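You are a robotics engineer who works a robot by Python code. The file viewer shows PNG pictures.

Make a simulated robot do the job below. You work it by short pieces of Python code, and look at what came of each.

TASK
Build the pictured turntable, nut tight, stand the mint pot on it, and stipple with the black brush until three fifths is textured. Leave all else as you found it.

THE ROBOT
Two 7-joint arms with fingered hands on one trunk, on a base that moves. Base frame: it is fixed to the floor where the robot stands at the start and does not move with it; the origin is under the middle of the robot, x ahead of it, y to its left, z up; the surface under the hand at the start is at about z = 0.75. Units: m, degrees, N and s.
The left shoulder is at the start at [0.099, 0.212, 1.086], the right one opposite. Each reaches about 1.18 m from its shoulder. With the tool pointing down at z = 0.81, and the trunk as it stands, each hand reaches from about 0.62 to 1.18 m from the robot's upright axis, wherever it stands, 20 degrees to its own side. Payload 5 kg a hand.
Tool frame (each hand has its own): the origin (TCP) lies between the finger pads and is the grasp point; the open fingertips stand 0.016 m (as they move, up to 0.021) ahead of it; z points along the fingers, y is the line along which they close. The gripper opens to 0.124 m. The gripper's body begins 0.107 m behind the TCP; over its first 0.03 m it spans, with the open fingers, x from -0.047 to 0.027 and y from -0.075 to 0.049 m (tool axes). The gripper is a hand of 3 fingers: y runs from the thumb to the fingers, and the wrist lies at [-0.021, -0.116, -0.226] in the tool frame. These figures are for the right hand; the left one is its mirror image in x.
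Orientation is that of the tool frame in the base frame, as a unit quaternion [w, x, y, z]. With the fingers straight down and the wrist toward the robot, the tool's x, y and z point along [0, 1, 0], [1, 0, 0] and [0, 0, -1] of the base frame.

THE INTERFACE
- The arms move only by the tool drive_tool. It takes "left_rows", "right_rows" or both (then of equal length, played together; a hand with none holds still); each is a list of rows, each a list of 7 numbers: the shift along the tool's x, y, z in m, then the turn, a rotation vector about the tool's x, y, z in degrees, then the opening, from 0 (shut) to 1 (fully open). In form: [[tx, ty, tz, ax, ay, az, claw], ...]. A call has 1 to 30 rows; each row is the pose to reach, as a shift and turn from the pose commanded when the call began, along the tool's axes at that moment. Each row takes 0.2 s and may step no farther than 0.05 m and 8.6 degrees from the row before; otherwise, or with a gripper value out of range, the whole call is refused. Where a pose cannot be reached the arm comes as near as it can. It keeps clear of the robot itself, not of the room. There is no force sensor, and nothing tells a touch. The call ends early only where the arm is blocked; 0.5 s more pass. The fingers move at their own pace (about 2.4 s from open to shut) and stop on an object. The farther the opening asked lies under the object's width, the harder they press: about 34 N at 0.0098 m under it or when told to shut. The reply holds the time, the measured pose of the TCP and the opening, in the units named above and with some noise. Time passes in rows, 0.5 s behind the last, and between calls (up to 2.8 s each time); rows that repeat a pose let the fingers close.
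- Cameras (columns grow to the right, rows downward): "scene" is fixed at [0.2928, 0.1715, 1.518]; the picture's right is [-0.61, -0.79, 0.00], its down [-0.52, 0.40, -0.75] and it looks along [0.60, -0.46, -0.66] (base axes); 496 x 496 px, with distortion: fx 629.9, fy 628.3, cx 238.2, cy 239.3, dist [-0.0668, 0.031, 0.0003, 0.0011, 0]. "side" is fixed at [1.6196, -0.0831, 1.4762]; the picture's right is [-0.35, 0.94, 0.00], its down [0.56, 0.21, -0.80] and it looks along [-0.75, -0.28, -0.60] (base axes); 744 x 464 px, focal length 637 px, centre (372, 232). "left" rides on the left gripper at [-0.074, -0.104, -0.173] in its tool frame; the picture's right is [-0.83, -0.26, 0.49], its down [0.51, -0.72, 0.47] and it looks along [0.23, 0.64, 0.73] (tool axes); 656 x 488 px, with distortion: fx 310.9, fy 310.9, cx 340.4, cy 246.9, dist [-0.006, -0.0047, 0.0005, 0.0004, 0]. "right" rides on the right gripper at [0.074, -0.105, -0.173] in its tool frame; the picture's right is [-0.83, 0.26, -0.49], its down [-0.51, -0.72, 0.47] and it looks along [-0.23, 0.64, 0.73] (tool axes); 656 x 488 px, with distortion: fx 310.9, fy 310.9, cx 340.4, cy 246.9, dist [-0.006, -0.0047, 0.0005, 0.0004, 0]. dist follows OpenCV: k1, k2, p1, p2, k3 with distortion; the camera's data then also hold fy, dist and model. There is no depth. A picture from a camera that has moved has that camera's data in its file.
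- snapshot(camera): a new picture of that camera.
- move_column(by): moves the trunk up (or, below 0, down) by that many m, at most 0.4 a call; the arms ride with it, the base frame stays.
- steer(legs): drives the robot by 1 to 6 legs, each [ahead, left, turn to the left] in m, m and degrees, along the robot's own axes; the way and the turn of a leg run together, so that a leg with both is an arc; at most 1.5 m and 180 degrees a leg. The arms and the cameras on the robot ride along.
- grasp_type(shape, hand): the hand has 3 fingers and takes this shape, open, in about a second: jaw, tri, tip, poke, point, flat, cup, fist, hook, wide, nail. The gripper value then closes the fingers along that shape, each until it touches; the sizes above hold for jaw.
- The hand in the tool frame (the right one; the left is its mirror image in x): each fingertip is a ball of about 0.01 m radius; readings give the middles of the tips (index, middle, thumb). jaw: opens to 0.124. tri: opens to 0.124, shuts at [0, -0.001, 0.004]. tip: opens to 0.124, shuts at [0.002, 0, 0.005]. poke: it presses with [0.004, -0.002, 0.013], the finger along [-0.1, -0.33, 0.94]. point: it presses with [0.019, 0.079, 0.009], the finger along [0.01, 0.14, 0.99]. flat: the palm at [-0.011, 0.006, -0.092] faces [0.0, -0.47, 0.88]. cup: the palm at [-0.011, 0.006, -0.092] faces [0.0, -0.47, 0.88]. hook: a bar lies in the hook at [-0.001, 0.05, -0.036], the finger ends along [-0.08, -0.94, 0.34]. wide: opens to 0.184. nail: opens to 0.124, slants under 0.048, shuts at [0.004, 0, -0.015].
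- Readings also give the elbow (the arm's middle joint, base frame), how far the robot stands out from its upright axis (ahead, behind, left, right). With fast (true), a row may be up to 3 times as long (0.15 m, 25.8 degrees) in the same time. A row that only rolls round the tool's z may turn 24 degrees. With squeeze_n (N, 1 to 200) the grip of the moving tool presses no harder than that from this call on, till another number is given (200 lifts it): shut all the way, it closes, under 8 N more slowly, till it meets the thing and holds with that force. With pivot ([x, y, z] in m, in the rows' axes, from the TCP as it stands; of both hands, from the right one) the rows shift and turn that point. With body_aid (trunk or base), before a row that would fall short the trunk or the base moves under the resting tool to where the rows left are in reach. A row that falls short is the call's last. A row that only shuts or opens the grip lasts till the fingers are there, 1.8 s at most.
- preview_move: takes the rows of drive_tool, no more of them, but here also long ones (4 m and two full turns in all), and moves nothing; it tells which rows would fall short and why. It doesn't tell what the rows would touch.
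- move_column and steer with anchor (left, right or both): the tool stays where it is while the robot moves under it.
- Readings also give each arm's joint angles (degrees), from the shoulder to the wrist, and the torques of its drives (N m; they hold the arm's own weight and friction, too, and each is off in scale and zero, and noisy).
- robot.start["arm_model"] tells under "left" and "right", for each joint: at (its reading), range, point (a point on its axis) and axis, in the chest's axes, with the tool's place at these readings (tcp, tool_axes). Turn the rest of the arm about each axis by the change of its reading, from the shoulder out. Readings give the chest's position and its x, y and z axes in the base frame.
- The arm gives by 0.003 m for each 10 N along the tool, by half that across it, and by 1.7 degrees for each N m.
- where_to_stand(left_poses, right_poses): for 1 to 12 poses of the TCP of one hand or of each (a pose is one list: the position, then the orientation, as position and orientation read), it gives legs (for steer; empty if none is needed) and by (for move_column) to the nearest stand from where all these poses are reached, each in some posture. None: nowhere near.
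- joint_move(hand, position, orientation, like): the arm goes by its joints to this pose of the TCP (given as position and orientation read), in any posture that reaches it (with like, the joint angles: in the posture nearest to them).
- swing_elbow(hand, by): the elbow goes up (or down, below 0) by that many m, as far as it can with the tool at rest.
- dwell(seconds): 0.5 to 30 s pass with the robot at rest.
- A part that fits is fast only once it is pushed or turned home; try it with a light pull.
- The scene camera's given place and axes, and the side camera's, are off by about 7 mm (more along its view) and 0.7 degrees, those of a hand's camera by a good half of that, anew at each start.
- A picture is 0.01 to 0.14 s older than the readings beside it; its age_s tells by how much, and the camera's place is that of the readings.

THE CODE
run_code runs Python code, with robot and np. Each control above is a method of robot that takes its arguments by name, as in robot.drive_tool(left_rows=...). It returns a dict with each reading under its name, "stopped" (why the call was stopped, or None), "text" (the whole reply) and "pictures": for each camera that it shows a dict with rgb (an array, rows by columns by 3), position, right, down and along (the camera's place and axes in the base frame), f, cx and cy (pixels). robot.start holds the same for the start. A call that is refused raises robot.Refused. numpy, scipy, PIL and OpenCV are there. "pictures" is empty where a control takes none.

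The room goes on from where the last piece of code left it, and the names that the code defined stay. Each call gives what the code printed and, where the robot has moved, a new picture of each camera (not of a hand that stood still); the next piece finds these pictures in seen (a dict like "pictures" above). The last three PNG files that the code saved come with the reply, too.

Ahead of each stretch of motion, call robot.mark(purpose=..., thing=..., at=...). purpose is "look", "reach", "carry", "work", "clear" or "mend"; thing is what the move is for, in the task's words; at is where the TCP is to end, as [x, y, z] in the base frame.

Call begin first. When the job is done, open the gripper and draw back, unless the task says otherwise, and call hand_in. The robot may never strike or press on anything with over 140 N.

Request:
begin()

```text
The code runs in /workdir/runs/start0.
t: 0.0
left_position: [0.7183, 0.1399, 0.9533]
left_orientation: [0.0, 0.706, 0.708, 0.0]
left_width: 0.1235
left_shape: jaw
left_fingertips: [[-0.0083, 0.0712, 0.0049], [0.0158, 0.0706, 0.0046], [0.0006, -0.072, 0.0022]]
left_joint angles: [90.5, 30.6, -31.3, 121.0, 39.1, -115.2, 45.5]
left_joint torques: [32.66, 3.31, 13.39, 5.76, -0.69, 0.63, -0.38]
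left_elbow: [0.4589, 0.4399, 0.8658]
right_position: [0.6186, -0.3133, 0.9403]
right_orientation: [0.0, 0.707, 0.707, -0.001]
right_width: 0.1233
right_shape: jaw
right_fingertips: [[0.009, 0.0707, 0.0046], [-0.0161, 0.0726, 0.0052], [-0.0001, -0.0719, 0.0017]]
right_joint angles: [69.9, 44.3, -3.4, 133.6, 49.9, -114.9, 34.5]
right_joint torques: [28.69, 19.16, 10.95, 4.82, -0.75, 1.18, 0.05]
right_elbow: [0.3191, -0.5452, 0.8199]
trunk travel left (down, up): [-0.275, 0.288]
robot x, y, heading: [0.0037, 0.0021, -0.0]
stands out: [0.816, 0.297, 0.531, 0.64]
chest position: [0.0831, -0.0002, 1.0987]
chest axes: [[0.8074, 0.0, -0.59], [0.0, 1.0, 0.0], [0.59, 0.0, 0.8074]]
at 0 s; pictures: scene, right, left, side
```

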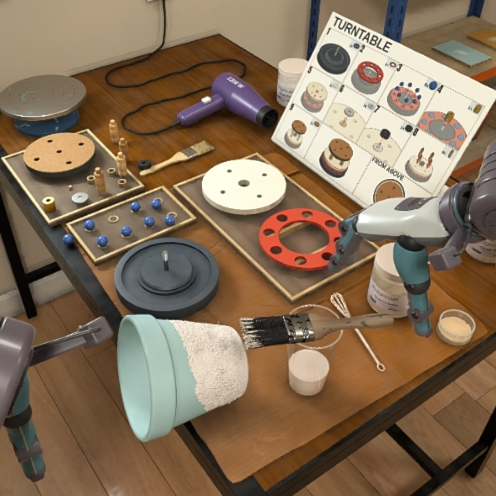

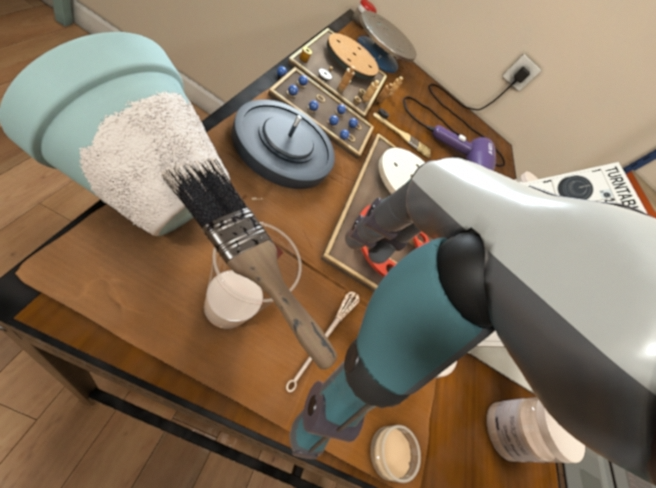

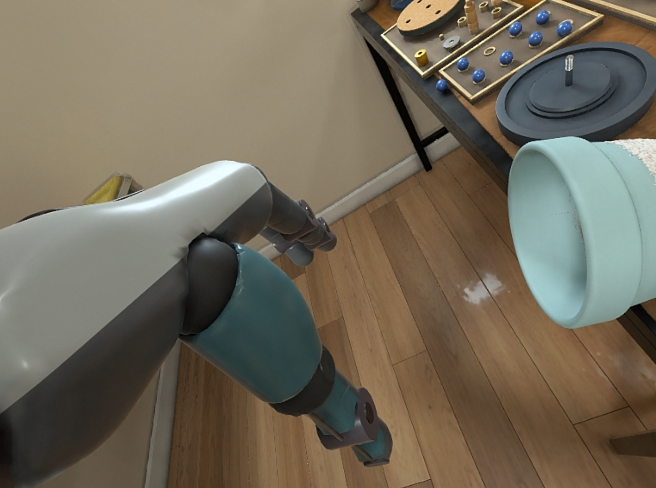

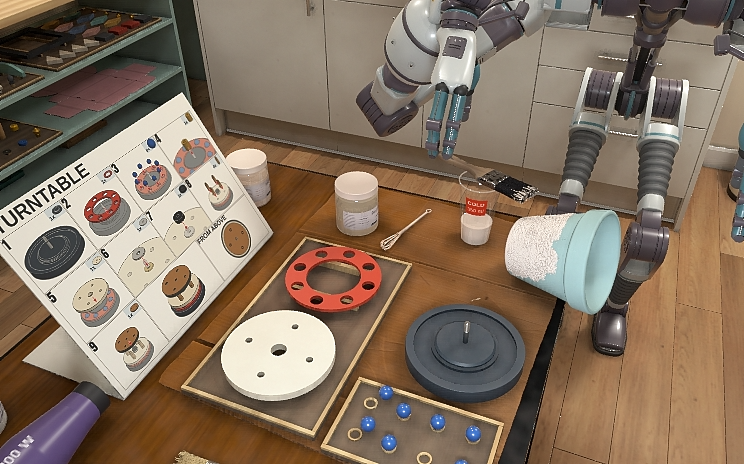

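```python
import cv2, numpy as np, os
from PIL import Image
print(robot.start.keys())
P=robot.start['pictures']
for k,v in P.items():
    print(k,{a:(b if a!='rgb' else b.shape) for a,b in v.items()})
def crop(p,box,s,name):
    im=Image.fromarray(p['rgb'] if isinstance(p,dict) else p).crop(box)
    im=im.resize((int(im.width*s),int(im.height*s)),Image.LANCZOS)
    im.save(name)
crop(P['scene'],(260,0,496,230),5,'a.png')
crop(P['side'],(0,90,290,410),4,'b.png')
print(robot.start['arm_model'])
print(os.getcwd())
```

```text
dict_keys(['stopped', 'text', 't', 'left_position', 'left_orientation', 'left_width', 'left_shape', 'left_fingertips', 'left_joint angles', 'left_joint torques', 'left_elbow', 'right_position', 'right_orientation', 'right_width', 'right_shape', 'right_fingertips', 'right_joint angles', 'right_joint torques', 'right_elbow', 'trunk travel left (down, up)', 'robot x, y, heading', 'stands out', 'chest position', 'chest axes', 'pictures', 'arm_model'])
scene {'position': array([0.2928, 0.1715, 1.518 ]), 'right': array([-0.6115, -0.7912,  0.    ]), 'down': array([-0.5201,  0.402 , -0.7536]), 'along': array([ 0.5962, -0.4608, -0.6574]), 'f': 629.9, 'cx': 238.2, 'cy': 239.3, 'fy': 628.3, 'dist': array([-0.0668,  0.031 ,  0.0003,  0.0011,  0.    ]), 'model': 'radial', 'age_s': 0.045, 'rgb': (496, 496, 3)}
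right {'position': array([ 0.5137, -0.2401,  1.1125]), 'right': array([ 0.2617, -0.8294,  0.4937]), 'down': array([-0.7213, -0.5079, -0.4709]), 'along': array([ 0.6413, -0.2328, -0.7311]), 'f': 310.9, 'cx': 340.4, 'cy': 246.9, 'fy': 310.9, 'dist': array([-0.006 , -0.0047,  0.0005,  0.0004,  0.    ]), 'model': 'radial', 'age_s': 0.043, 'rgb': (488, 656, 3)}
left {'position': array([0.6156, 0.0683, 1.1265]), 'right': array([-0.2617, -0.8304, -0.492 ]), 'down': array([-0.7219,  0.5067, -0.4712]), 'along': array([ 0.6405,  0.2319, -0.732 ]), 'f': 310.9, 'cx': 340.4, 'cy': 246.9, 'fy': 310.9, 'dist': array([-0.006 , -0.0047,  0.0005,  0.0004,  0.    ]), 'model': 'radial', 'age_s': 0.039, 'rgb': (488, 656, 3)}
side {'position': array([ 1.6196, -0.0831,  1.4762]), 'right': array([-0.3528,  0.9357,  0.    ]), 'down': array([ 0.56  ,  0.2111, -0.8012]), 'along': array([-0.7496, -0.2826, -0.5985]), 'f': 637.4, 'cx': 372.0, 'cy': 232.0, 'age_s': 0.066, 'rgb': (464, 744, 3)}
{'left': {'at': [90.5, 30.64, -31.3, 121.02, 39.09, -115.17, 45.51], 'range': [[-66.0, 170.0], [-23.0, 147.0], [-147.0, 147.0], [2.0, 144.0], [-164.0, 164.0], [-115.0, 115.0], [-172.0, 172.0]], 'point': [[0.02, 0.1279, 0.0], [0.02, 0.2117, 0.0], [0.1435, 0.2849, 0.0011], [0.4409, 0.4395, 0.0343], [0.4406, 0.3556, 0.1536], [0.3737, 0.1617, 0.373], [0.4263, 0.1617, 0.357]], 'axis': [[0.0, -1.0, 0.0], [-0.0087, 0.0, 1.0], [-0.8604, -0.5096, -0.0075], [0.4399, -0.7352, -0.5157], [0.2229, 0.6457, -0.7304], [-0.2071, -0.7008, -0.6827], [-0.957, 0.0, 0.2902]], 'slides': [False, False, False, False, False, False, False], 'tcp': [0.6002, 0.1404, 0.2591], 'tool_axes': [[0.0, 1.0, -0.0001], [0.8077, 0.0, 0.5896], [0.5896, 0.0, -0.8077]]}, 'right': {'at': [69.92, 44.34, -3.43, 133.62, 49.86, -114.94, 34.47], 'range': [[-66.0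, 170.0], [-23.0, 147.0], [-147.0, 147.0], [2.0, 144.0], [-164.0, 164.0], [-115.0, 115.0], [-172.0, 172.0]], 'point': [[0.02, -0.128, 0.0], [0.02, -0.2117, 0.0], [0.1164, -0.312, -0.0352], [0.3551, -0.5446, -0.0843], [0.3556, -0.4892, 0.0505], [0.2994, -0.3351, 0.3021], [0.3521, -0.3351, 0.2862]], 'axis': [[0.0, -1.0, 0.0], [-0.3433, 0.0, -0.9392], [0.6717, -0.6989, -0.2455], [-0.6348, -0.7139, 0.2956], [-0.1869, 0.5131, 0.8377], [0.164, -0.8245, 0.5416], [0.9571, 0.0, -0.2897]], 'slides': [False, False, False, False, False, False, False], 'tcp': [0.526, -0.3137, 0.1884], 'tool_axes': [[0.0, 1.0, 0.0001], [0.8074, -0.0001, 0.59], [0.59, 0.0001, -0.8074]]}}
/workdir/runs/start0
at 0 s; pictures: a.png, b.png
```

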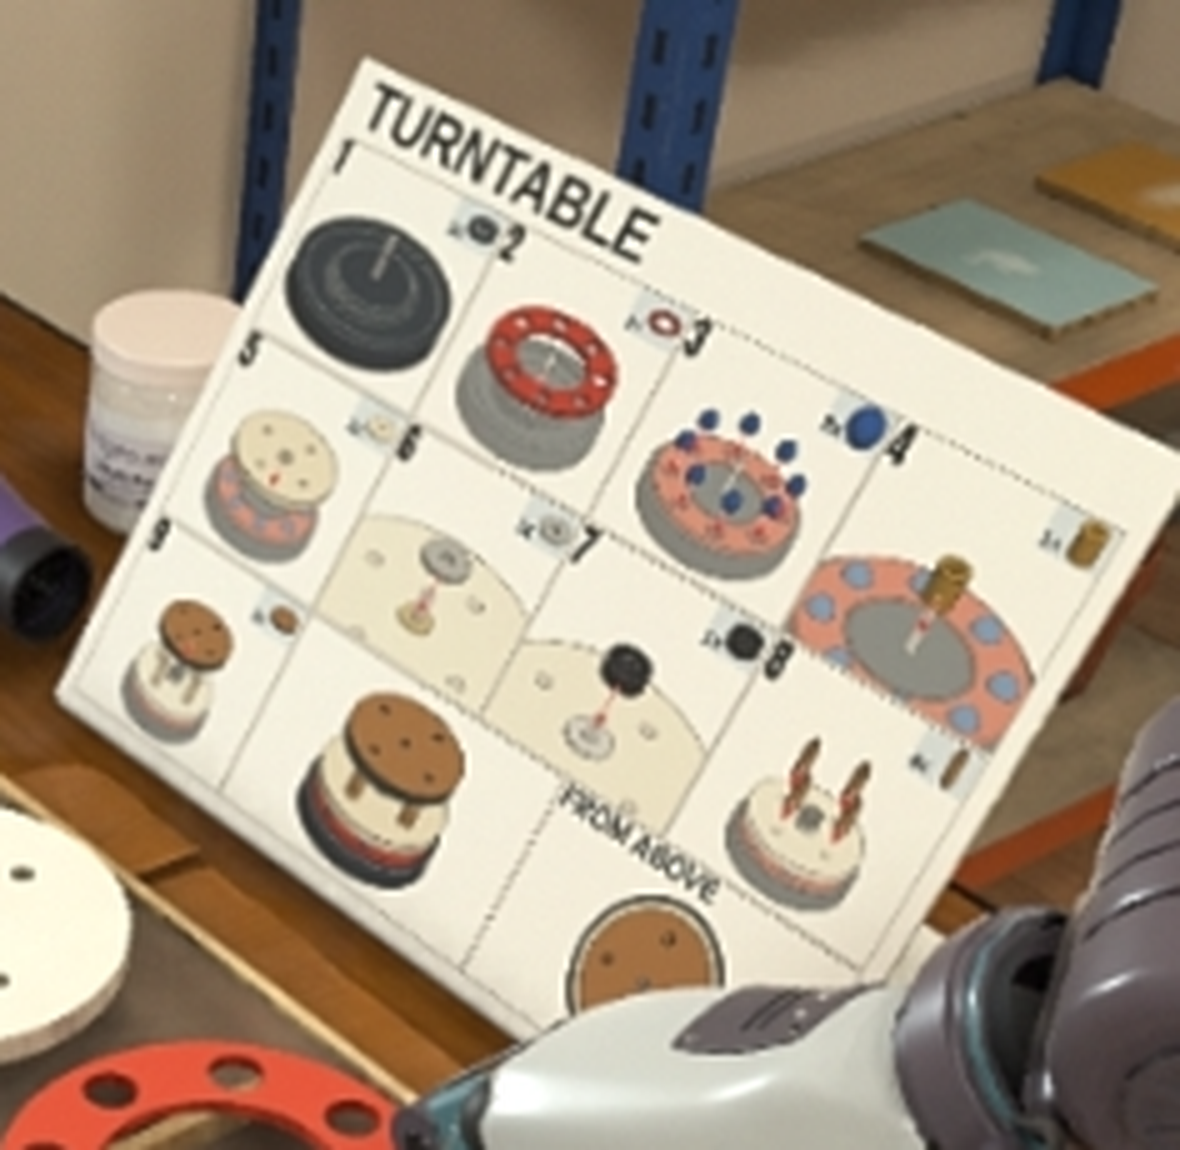

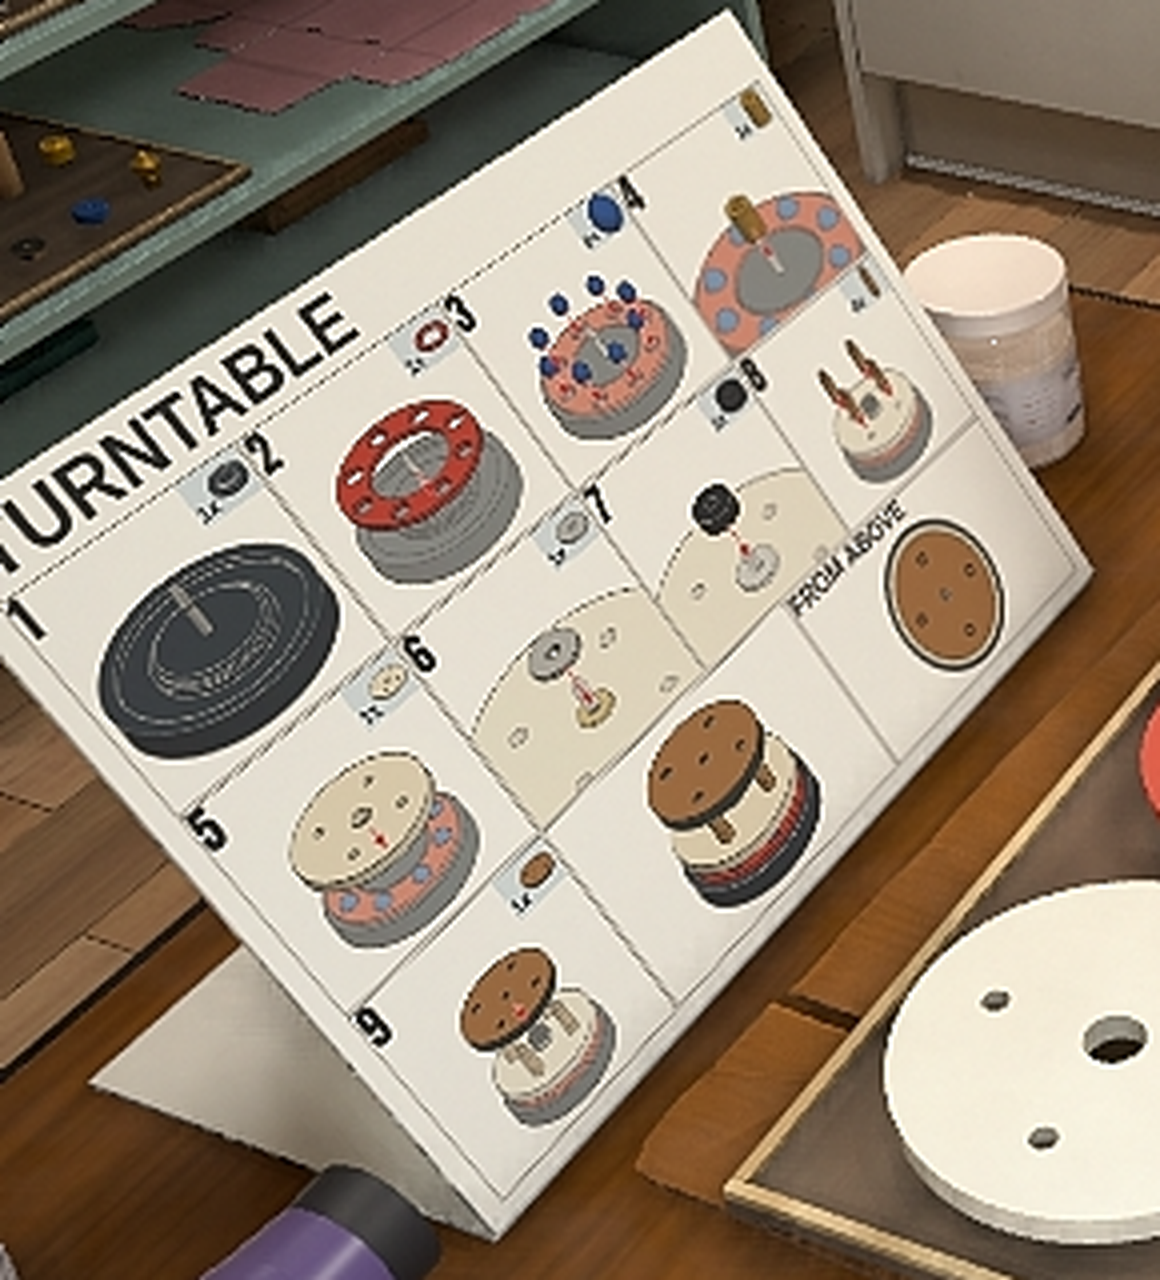

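```python
crop(P['scene'],(0,80,230,320),5,'a.png')
crop(P['scene'],(100,230,496,480),3.5,'b.png')
crop(P['side'],(270,150,640,464),3.5,'c.png')
```

```text
at 0 s; pictures: a.png, b.png, c.png
```

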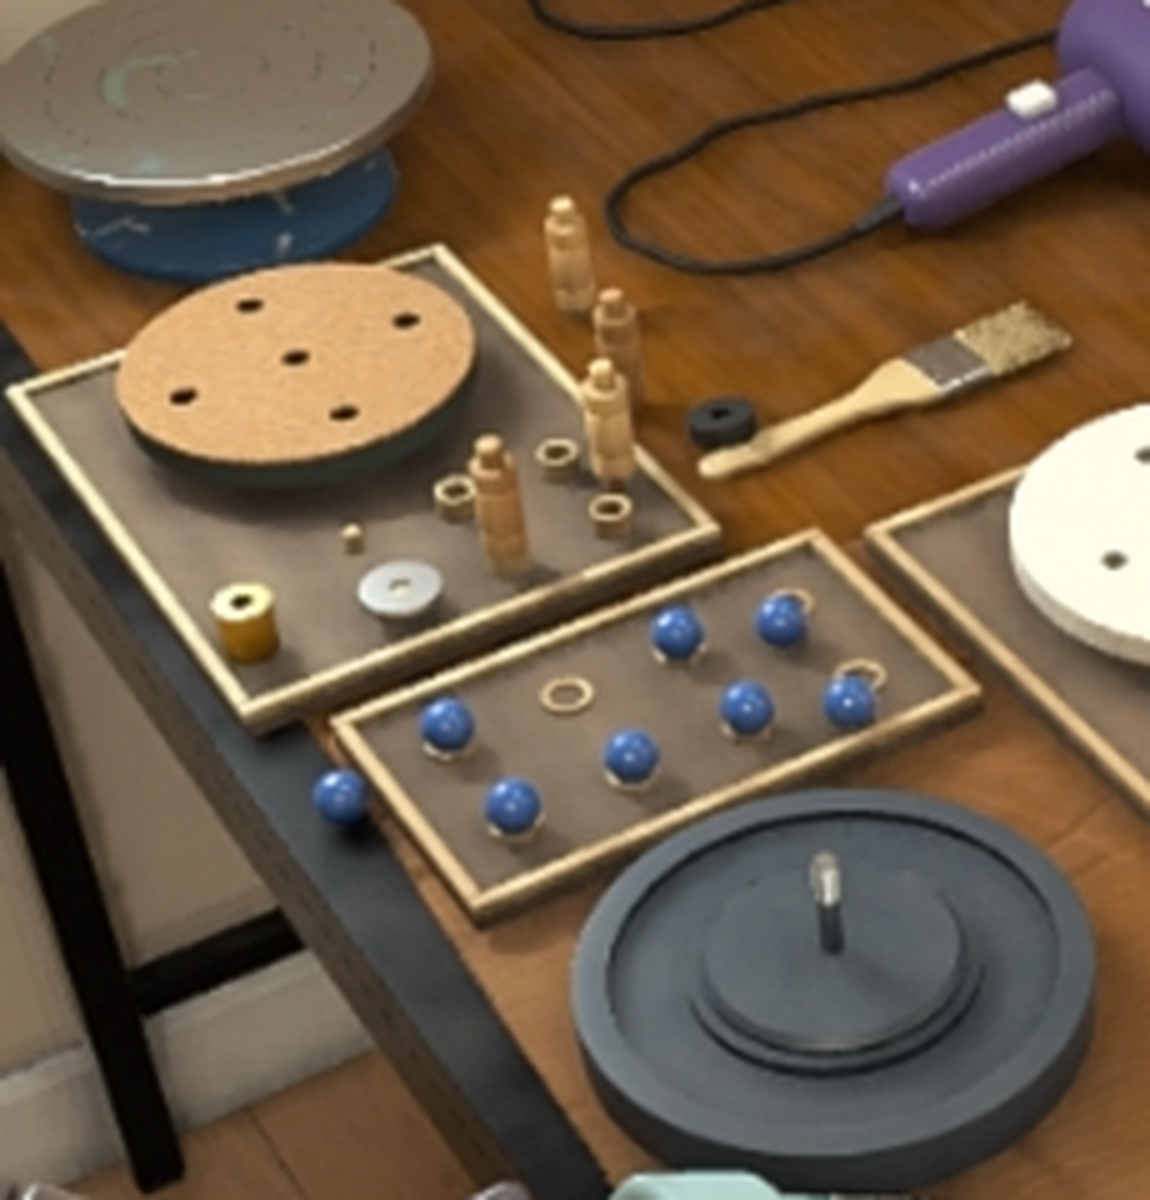

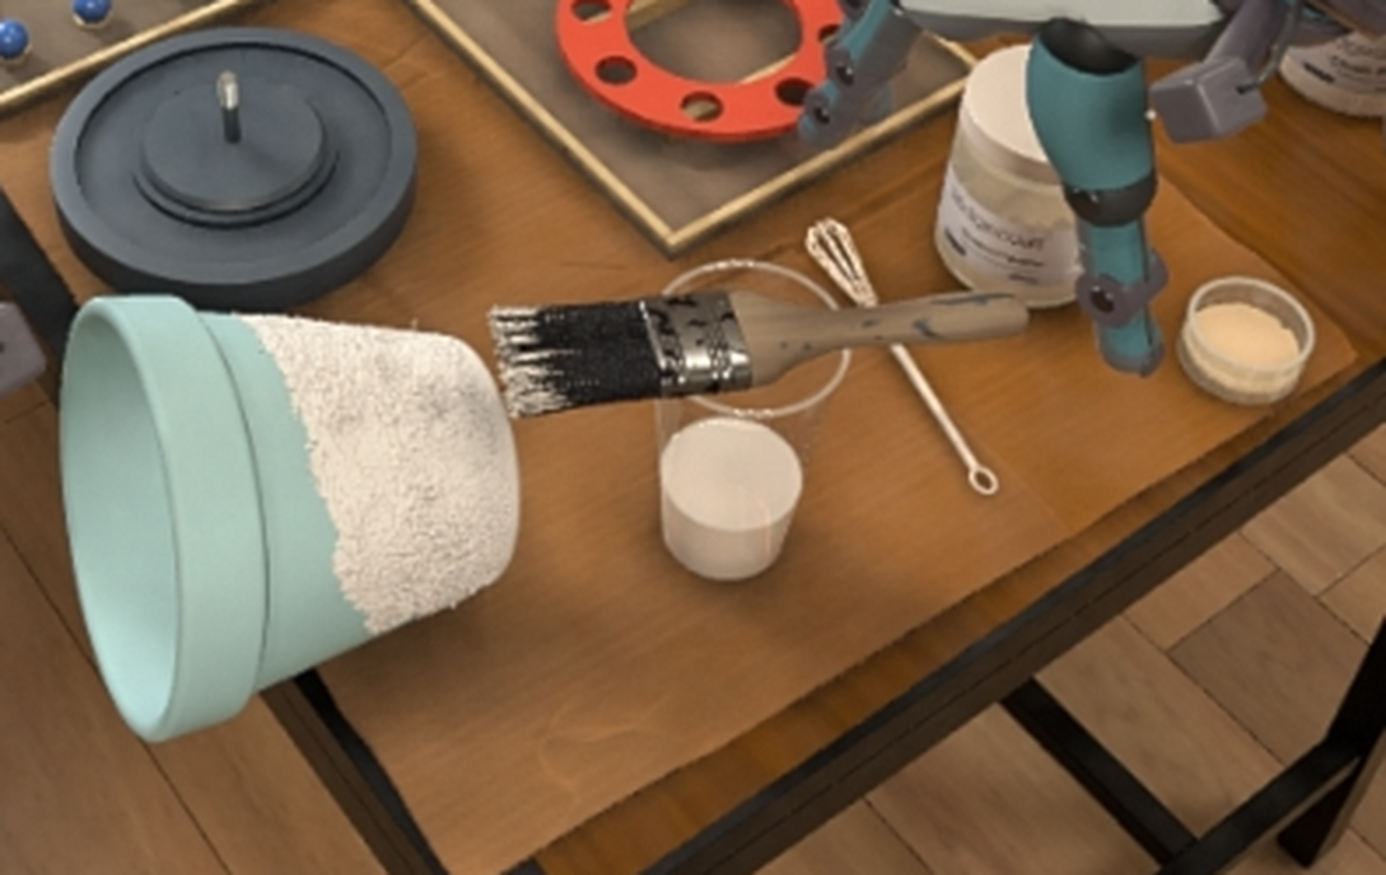

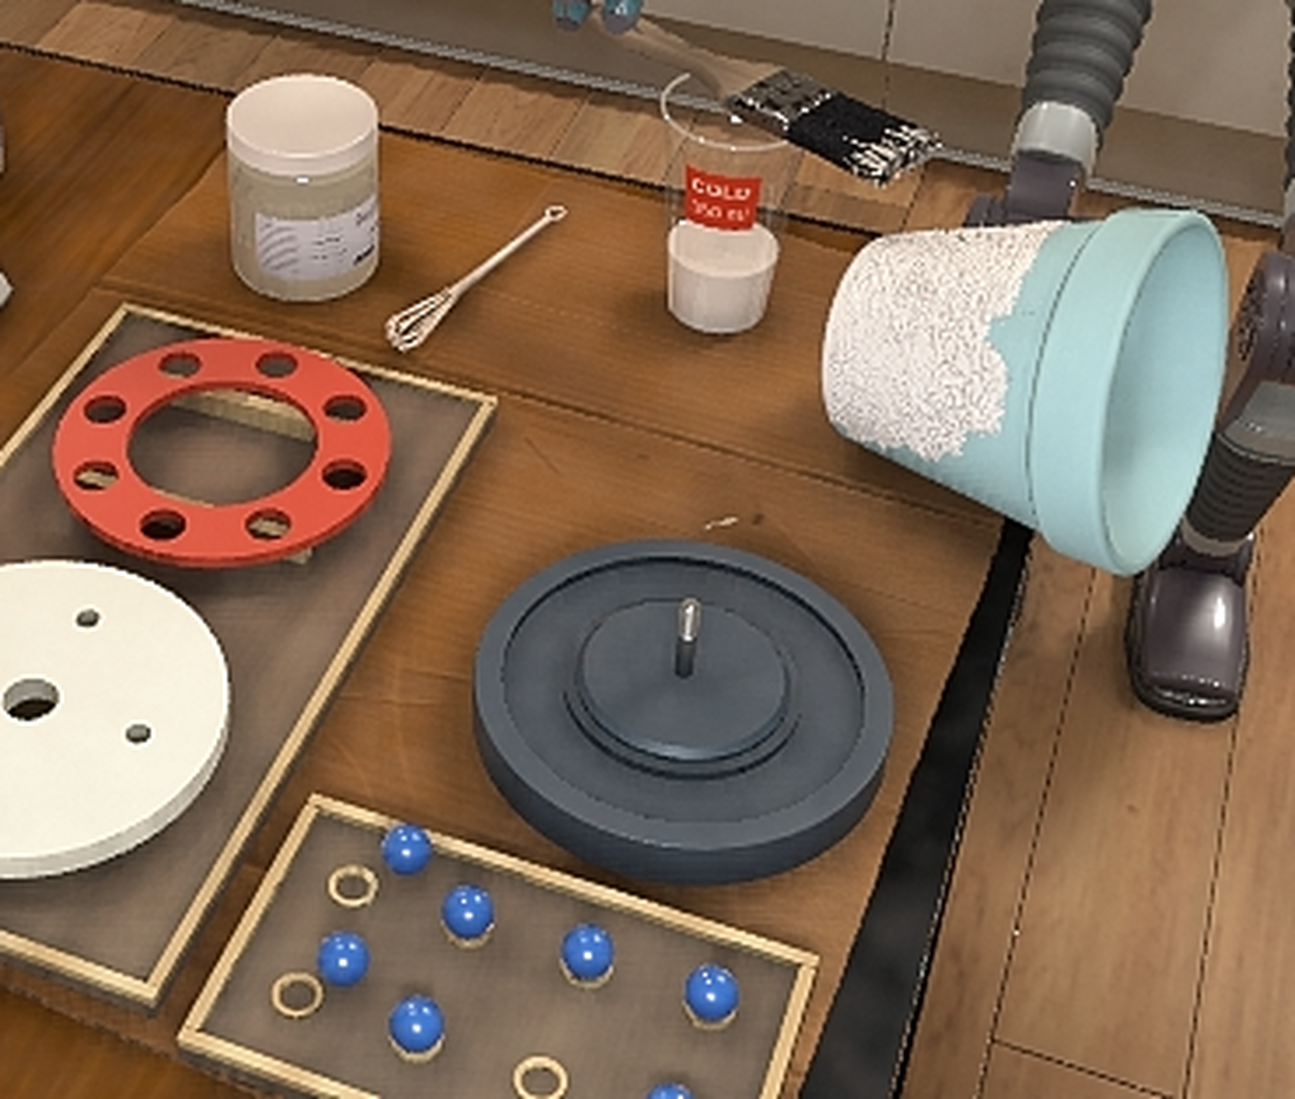

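```python
from scipy.spatial.transform import Rotation as Rot
from scipy.optimize import least_squares
np.set_printoptions(precision=4,suppress=True,linewidth=150)
def camK(p):
    K=np.array([[p['f'],0,p['cx']],[0,p.get('fy',p['f']),p['cy']],[0,0,1.]])
    d=np.array(p.get('dist',np.zeros(5)),float)
    return K,d
def camR(p):
    R=np.array([p['right'],p['down'],p['along']],float)
    U,S,Vt=np.linalg.svd(R); return U@Vt   # world->cam
def proj(p,X):
    X=np.atleast_2d(np.array(X,float)); K,d=camK(p)
    c=(X-p['position'])@camR(p).T
    x=c[:,0]/c[:,2]; y=c[:,1]/c[:,2]; r2=x*x+y*y
    k=1+d[0]*r2+d[1]*r2*r2+d[4]*r2**3
    xd=x*k+2*d[2]*x*y+d[3]*(r2+2*x*x); yd=y*k+d[2]*(r2+2*y*y)+2*d[3]*x*y
    return np.stack([K[0,0]*xd+K[0,2],K[1,1]*yd+K[1,2]],1)
def rays(p,uv):
    K,d=camK(p); uv=np.array(uv,float).reshape(-1,1,2)
    n=cv2.undistortPointsIter(uv,K,d,None,None,(cv2.TERM_CRITERIA_COUNT|cv2.TERM_CRITERIA_EPS,50,1e-9)).reshape(-1,2)
    v=np.c_[n,np.ones(len(n))]@camR(p)
    return v/np.linalg.norm(v,axis=1,keepdims=True)
def onz(p,uv,z):
    v=rays(p,uv); o=np.array(p['position'])
    r=o+v*((z-o[2])/v[:,2])[:,None]
    return r[0] if len(r)==1 else r
def tri(obs):
    A=np.zeros((3,3));b=np.zeros(3)
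    for p,uv in obs:
        v=rays(p,uv)[0];M=np.eye(3)-np.outer(v,v);A+=M;b+=M@p['position']
    X=np.linalg.solve(A,b)
    return X,[np.round(proj(p,X)[0]-uv,1) for p,uv in obs]
def gridcrop(p,box,s,name,marks=None,step=10):
    rgb=p['rgb'] if isinstance(p,dict) else p
    x0,y0,x1,y1=box
    M=np.array([[s,0,-(x0)*s],[0,s,-(y0)*s]],float)
    im=cv2.warpAffine(np.ascontiguousarray(rgb),M,(int((x1-x0)*s),int((y1-y0)*s)),flags=cv2.INTER_CUBIC)
    if step:
        for x in range(int(np.ceil(x0/step))*step,int(x1),step):
            cv2.line(im,(int((x-x0)*s),0),(int((x-x0)*s),8),(255,255,0),1); cv2.putText(im,str(x),(int((x-x0)*s)-10,20),0,0.35,(255,255,0),1)
        for y in range(int(np.ceil(y0/step))*step,int(y1),step):
            cv2.line(im,(0,int((y-y0)*s)),(8,int((y-y0)*s)),(255,255,0),1); cv2.putText(im,str(y),(10,int((y-y0)*s)+4),0,0.35,(255,255,0),1)
    if marks is not None:
        for m in np.array(marks).reshape(-1,2):
            if np.all(np.isfinite(m)) and np.abs(m).max()<5000:
                cv2.circle(im,(int(round((m[0]-x0)*s)),int(round((m[1]-y0)*s))),1,(0,255,0),-1)
    Image.fromarray(im).save(name)
    return im
S,D,L,R_=P['scene'],P['side'],P['left'],P['right']
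print('stud top',tri([(S,(164.6,251)),(D,(466.5,321.5)),(L,(570,56)),(R_,(298,116))]))
print('stud bot',tri([(S,(166,270)),(D,(465,342.5))]))
print('white ctr',tri([(S,(244,183)),(D,(278.5,349.5))]))
print('ball',tri([(S,(102.3,240.6)),(D,(473,433.5)),(L,(478,75))]))
print('tray corner',tri([(S,(291.5,299)),(D,(411,264))]))
print('whisk',tri([(S,(381,367)),(D,(428,210.5)),(R_,(291,386))]))
print('brush end',tri([(S,(393,320)),(R_,(328,364))]))
```

```text
stud top (array([ 0.9566, -0.1935,  0.8259]), [array([1.3, 6.5]), array([-3.7, -1.7]), array([-4.5, -2.3]), array([ 1.1, -2.9])])
stud bot (array([ 0.9633, -0.1898,  0.7913]), [array([-2.6,  1.6]), array([-2.9, -2. ])])
white ctr (array([ 1.0721, -0.4387,  0.794 ]), [array([-2.6,  2.3]), array([-3.3, -3.2])])
ball (array([ 1.1006, -0.1461,  0.7753]), [array([-0.5,  5.3]), array([-5.2, -2.8]), array([-3.8, -3.2])])
tray corner (array([ 0.7981, -0.324 ,  0.7727]), [array([-2. ,  1.6]), array([-1.9, -1.6])])
whisk (array([ 0.6144, -0.3487,  0.7603]), [array([2.1, 3.1]), array([-2.2, -1.6]), array([-1.9, -6.4])])
brush end (array([ 0.6053, -0.3347,  0.8863]), [array([2.5, 1.7]), array([ 0.7, -5.3])])
at 0 s; pictures: none, as the robot has not moved
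```

```python
import time,datetime
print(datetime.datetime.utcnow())
def snap(cam,n=1):
    ps=[robot.snapshot(camera=cam) for i in range(n)]
    r=ps[-1]
    p=dict(r['pictures'][cam])
    p['rgb']=np.mean([q['pictures'][cam]['rgb'] for q in ps],0).round().astype(np.uint8)
    p['position']=np.mean([q['pictures'][cam]['position'] for q in ps],0)
    for k in('right','down','along'): p[k]=np.mean([q['pictures'][cam][k] for q in ps],0)
    p['cam']=cam; p['reads']=[{k:v for k,v in q.items() if k!='pictures'} for q in ps]
    return p
t=time.time()
S0=snap('scene',4);D0=snap('side',4);L0=snap('left',4);R0=snap('right',4)
print(time.time()-t)
print(L0['reads'][0]['text'])
for q in L0['reads']: print(q['left_position'],q['left_orientation'],q['right_position'],q['robot x, y, heading'])
gridcrop(L0,(340,0,656,200),4.5,'a.png')
gridcrop(R0,(220,0,520,220),4.5,'b.png')
gridcrop(S0,(0,110,230,330),6,'c.png');
```

```text
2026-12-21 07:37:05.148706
8.734025716781616
taken
Traceback (most recent call last):
  File "code4", line 17, in <module>
    for q in L0['reads']: print(q['left_position'],q['left_orientation'],q['right_position'],q['robot x, y, heading'])
                                ~^^^^^^^^^^^^^^^^^
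KeyError: 'left_position'
at 0 s; pictures: none, as the robot has not moved
```

```python
print(L0['reads'][0]); print(L0['position'],L['position'],L0['along'],L['along'])
gridcrop(L0,(340,0,656,200),4.5,'a.png')
gridcrop(R0,(220,0,520,220),4.5,'b.png')
gridcrop(S0,(0,110,230,330),6,'c.png');
```

```text
{'stopped': None, 'text': 'taken', 'taken': ''}
[0.6156 0.0683 1.1265] [0.6156 0.0683 1.1265] [ 0.6405  0.2319 -0.732 ] [ 0.6405  0.2319 -0.732 ]
at 0 s; pictures: a.png, b.png, c.png
```

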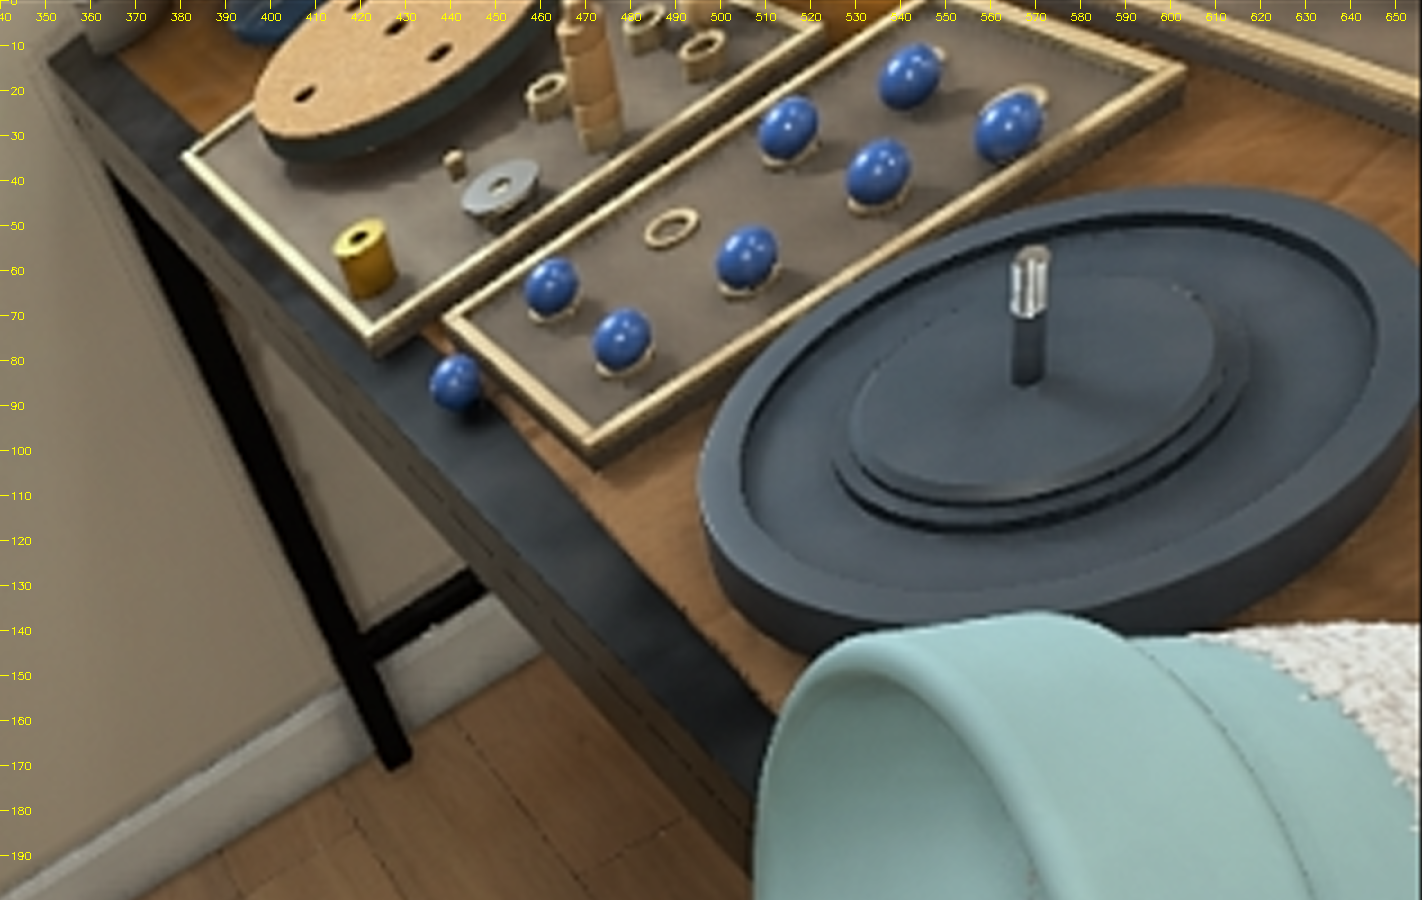

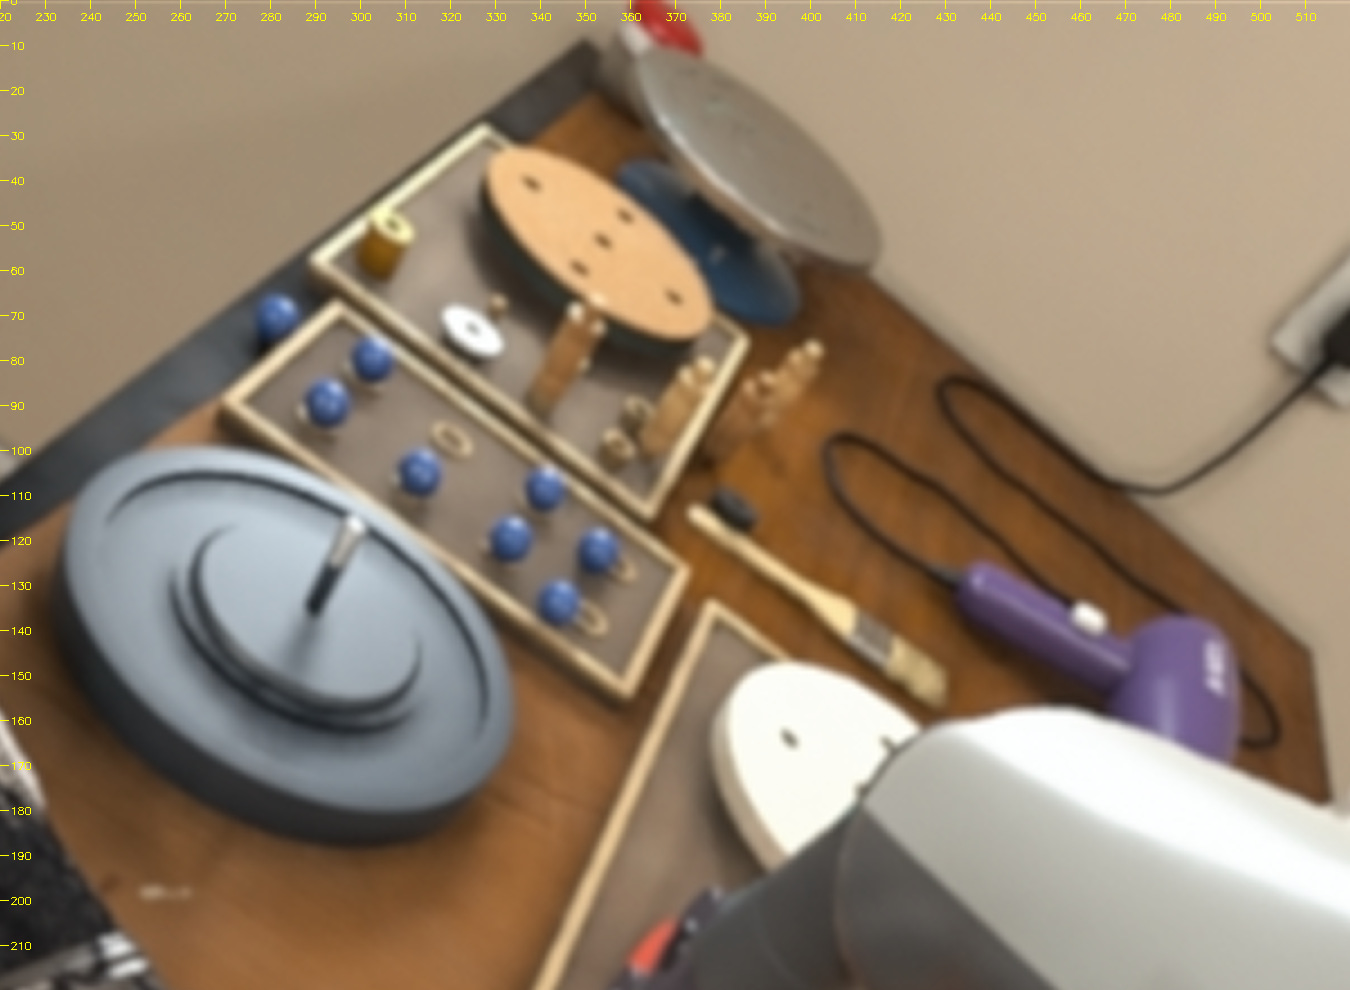

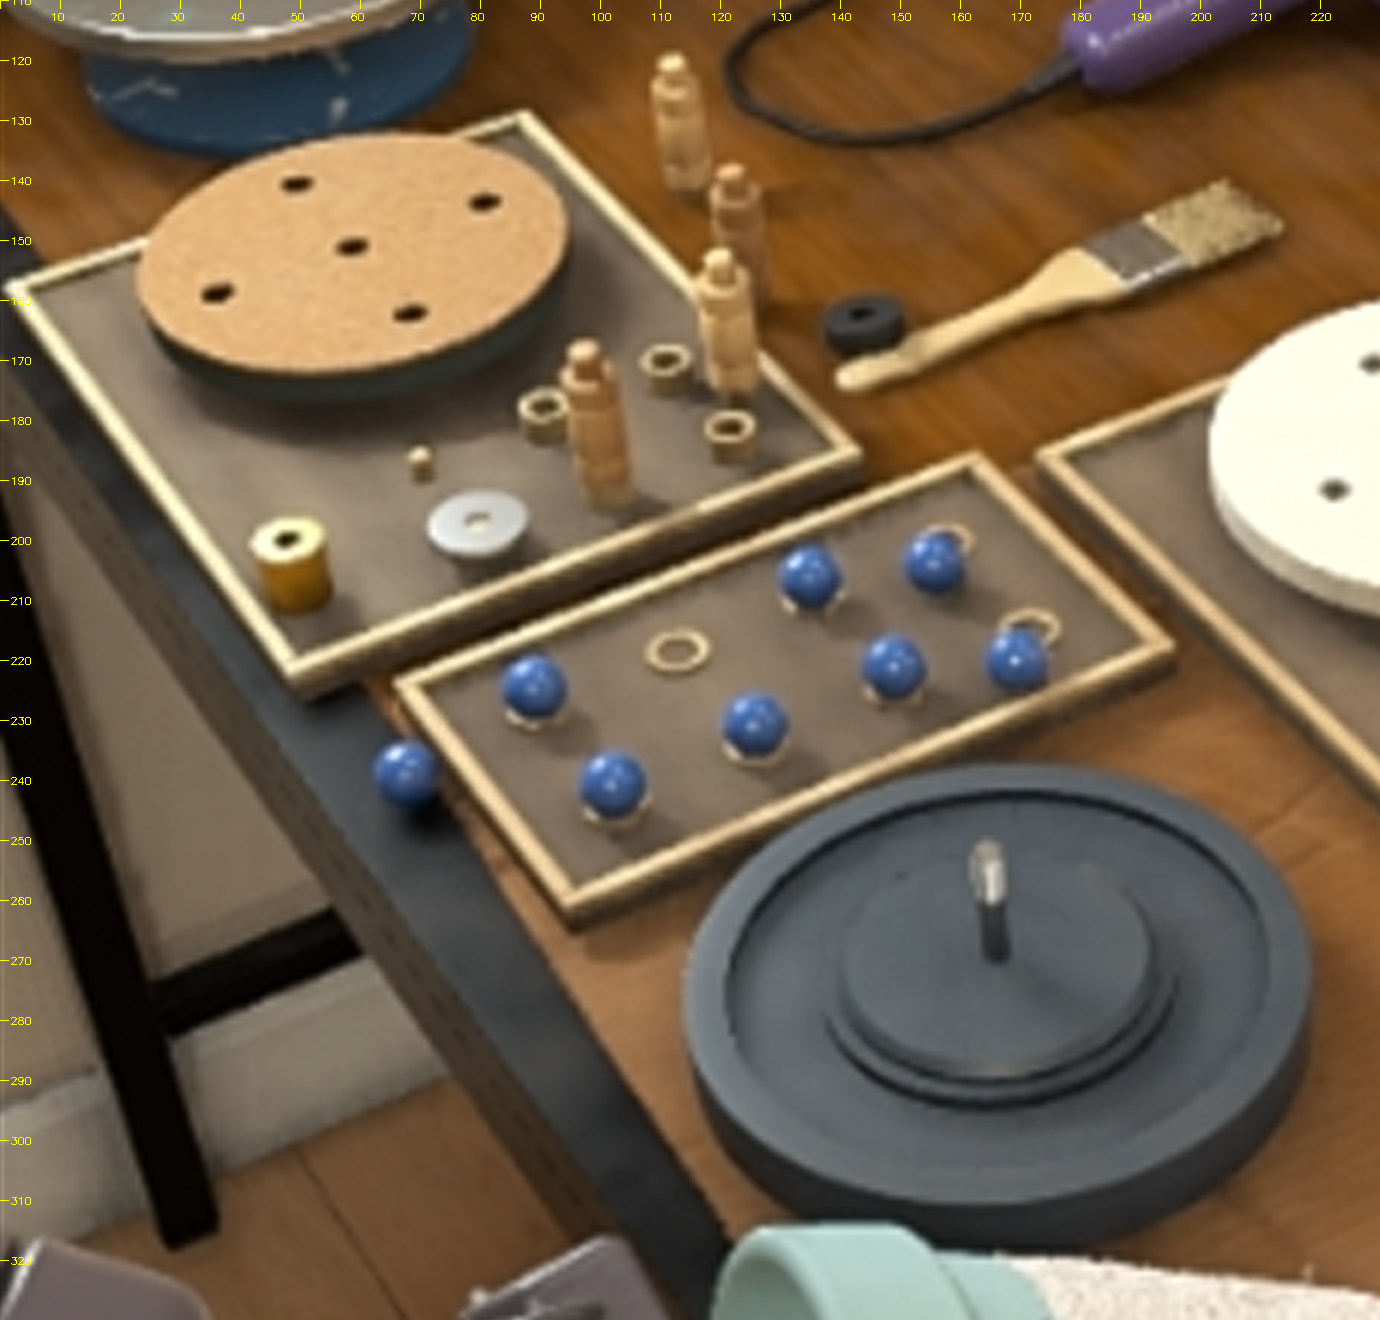

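```python
gridcrop(D0,(170,220,540,464),4,'a.png')
gridcrop(S0,(160,140,496,400),4.3,'b.png')
gridcrop(R0,(150,150,500,488),4,'c.png');
```

```text
at 0 s; pictures: a.png, b.png, c.png
```

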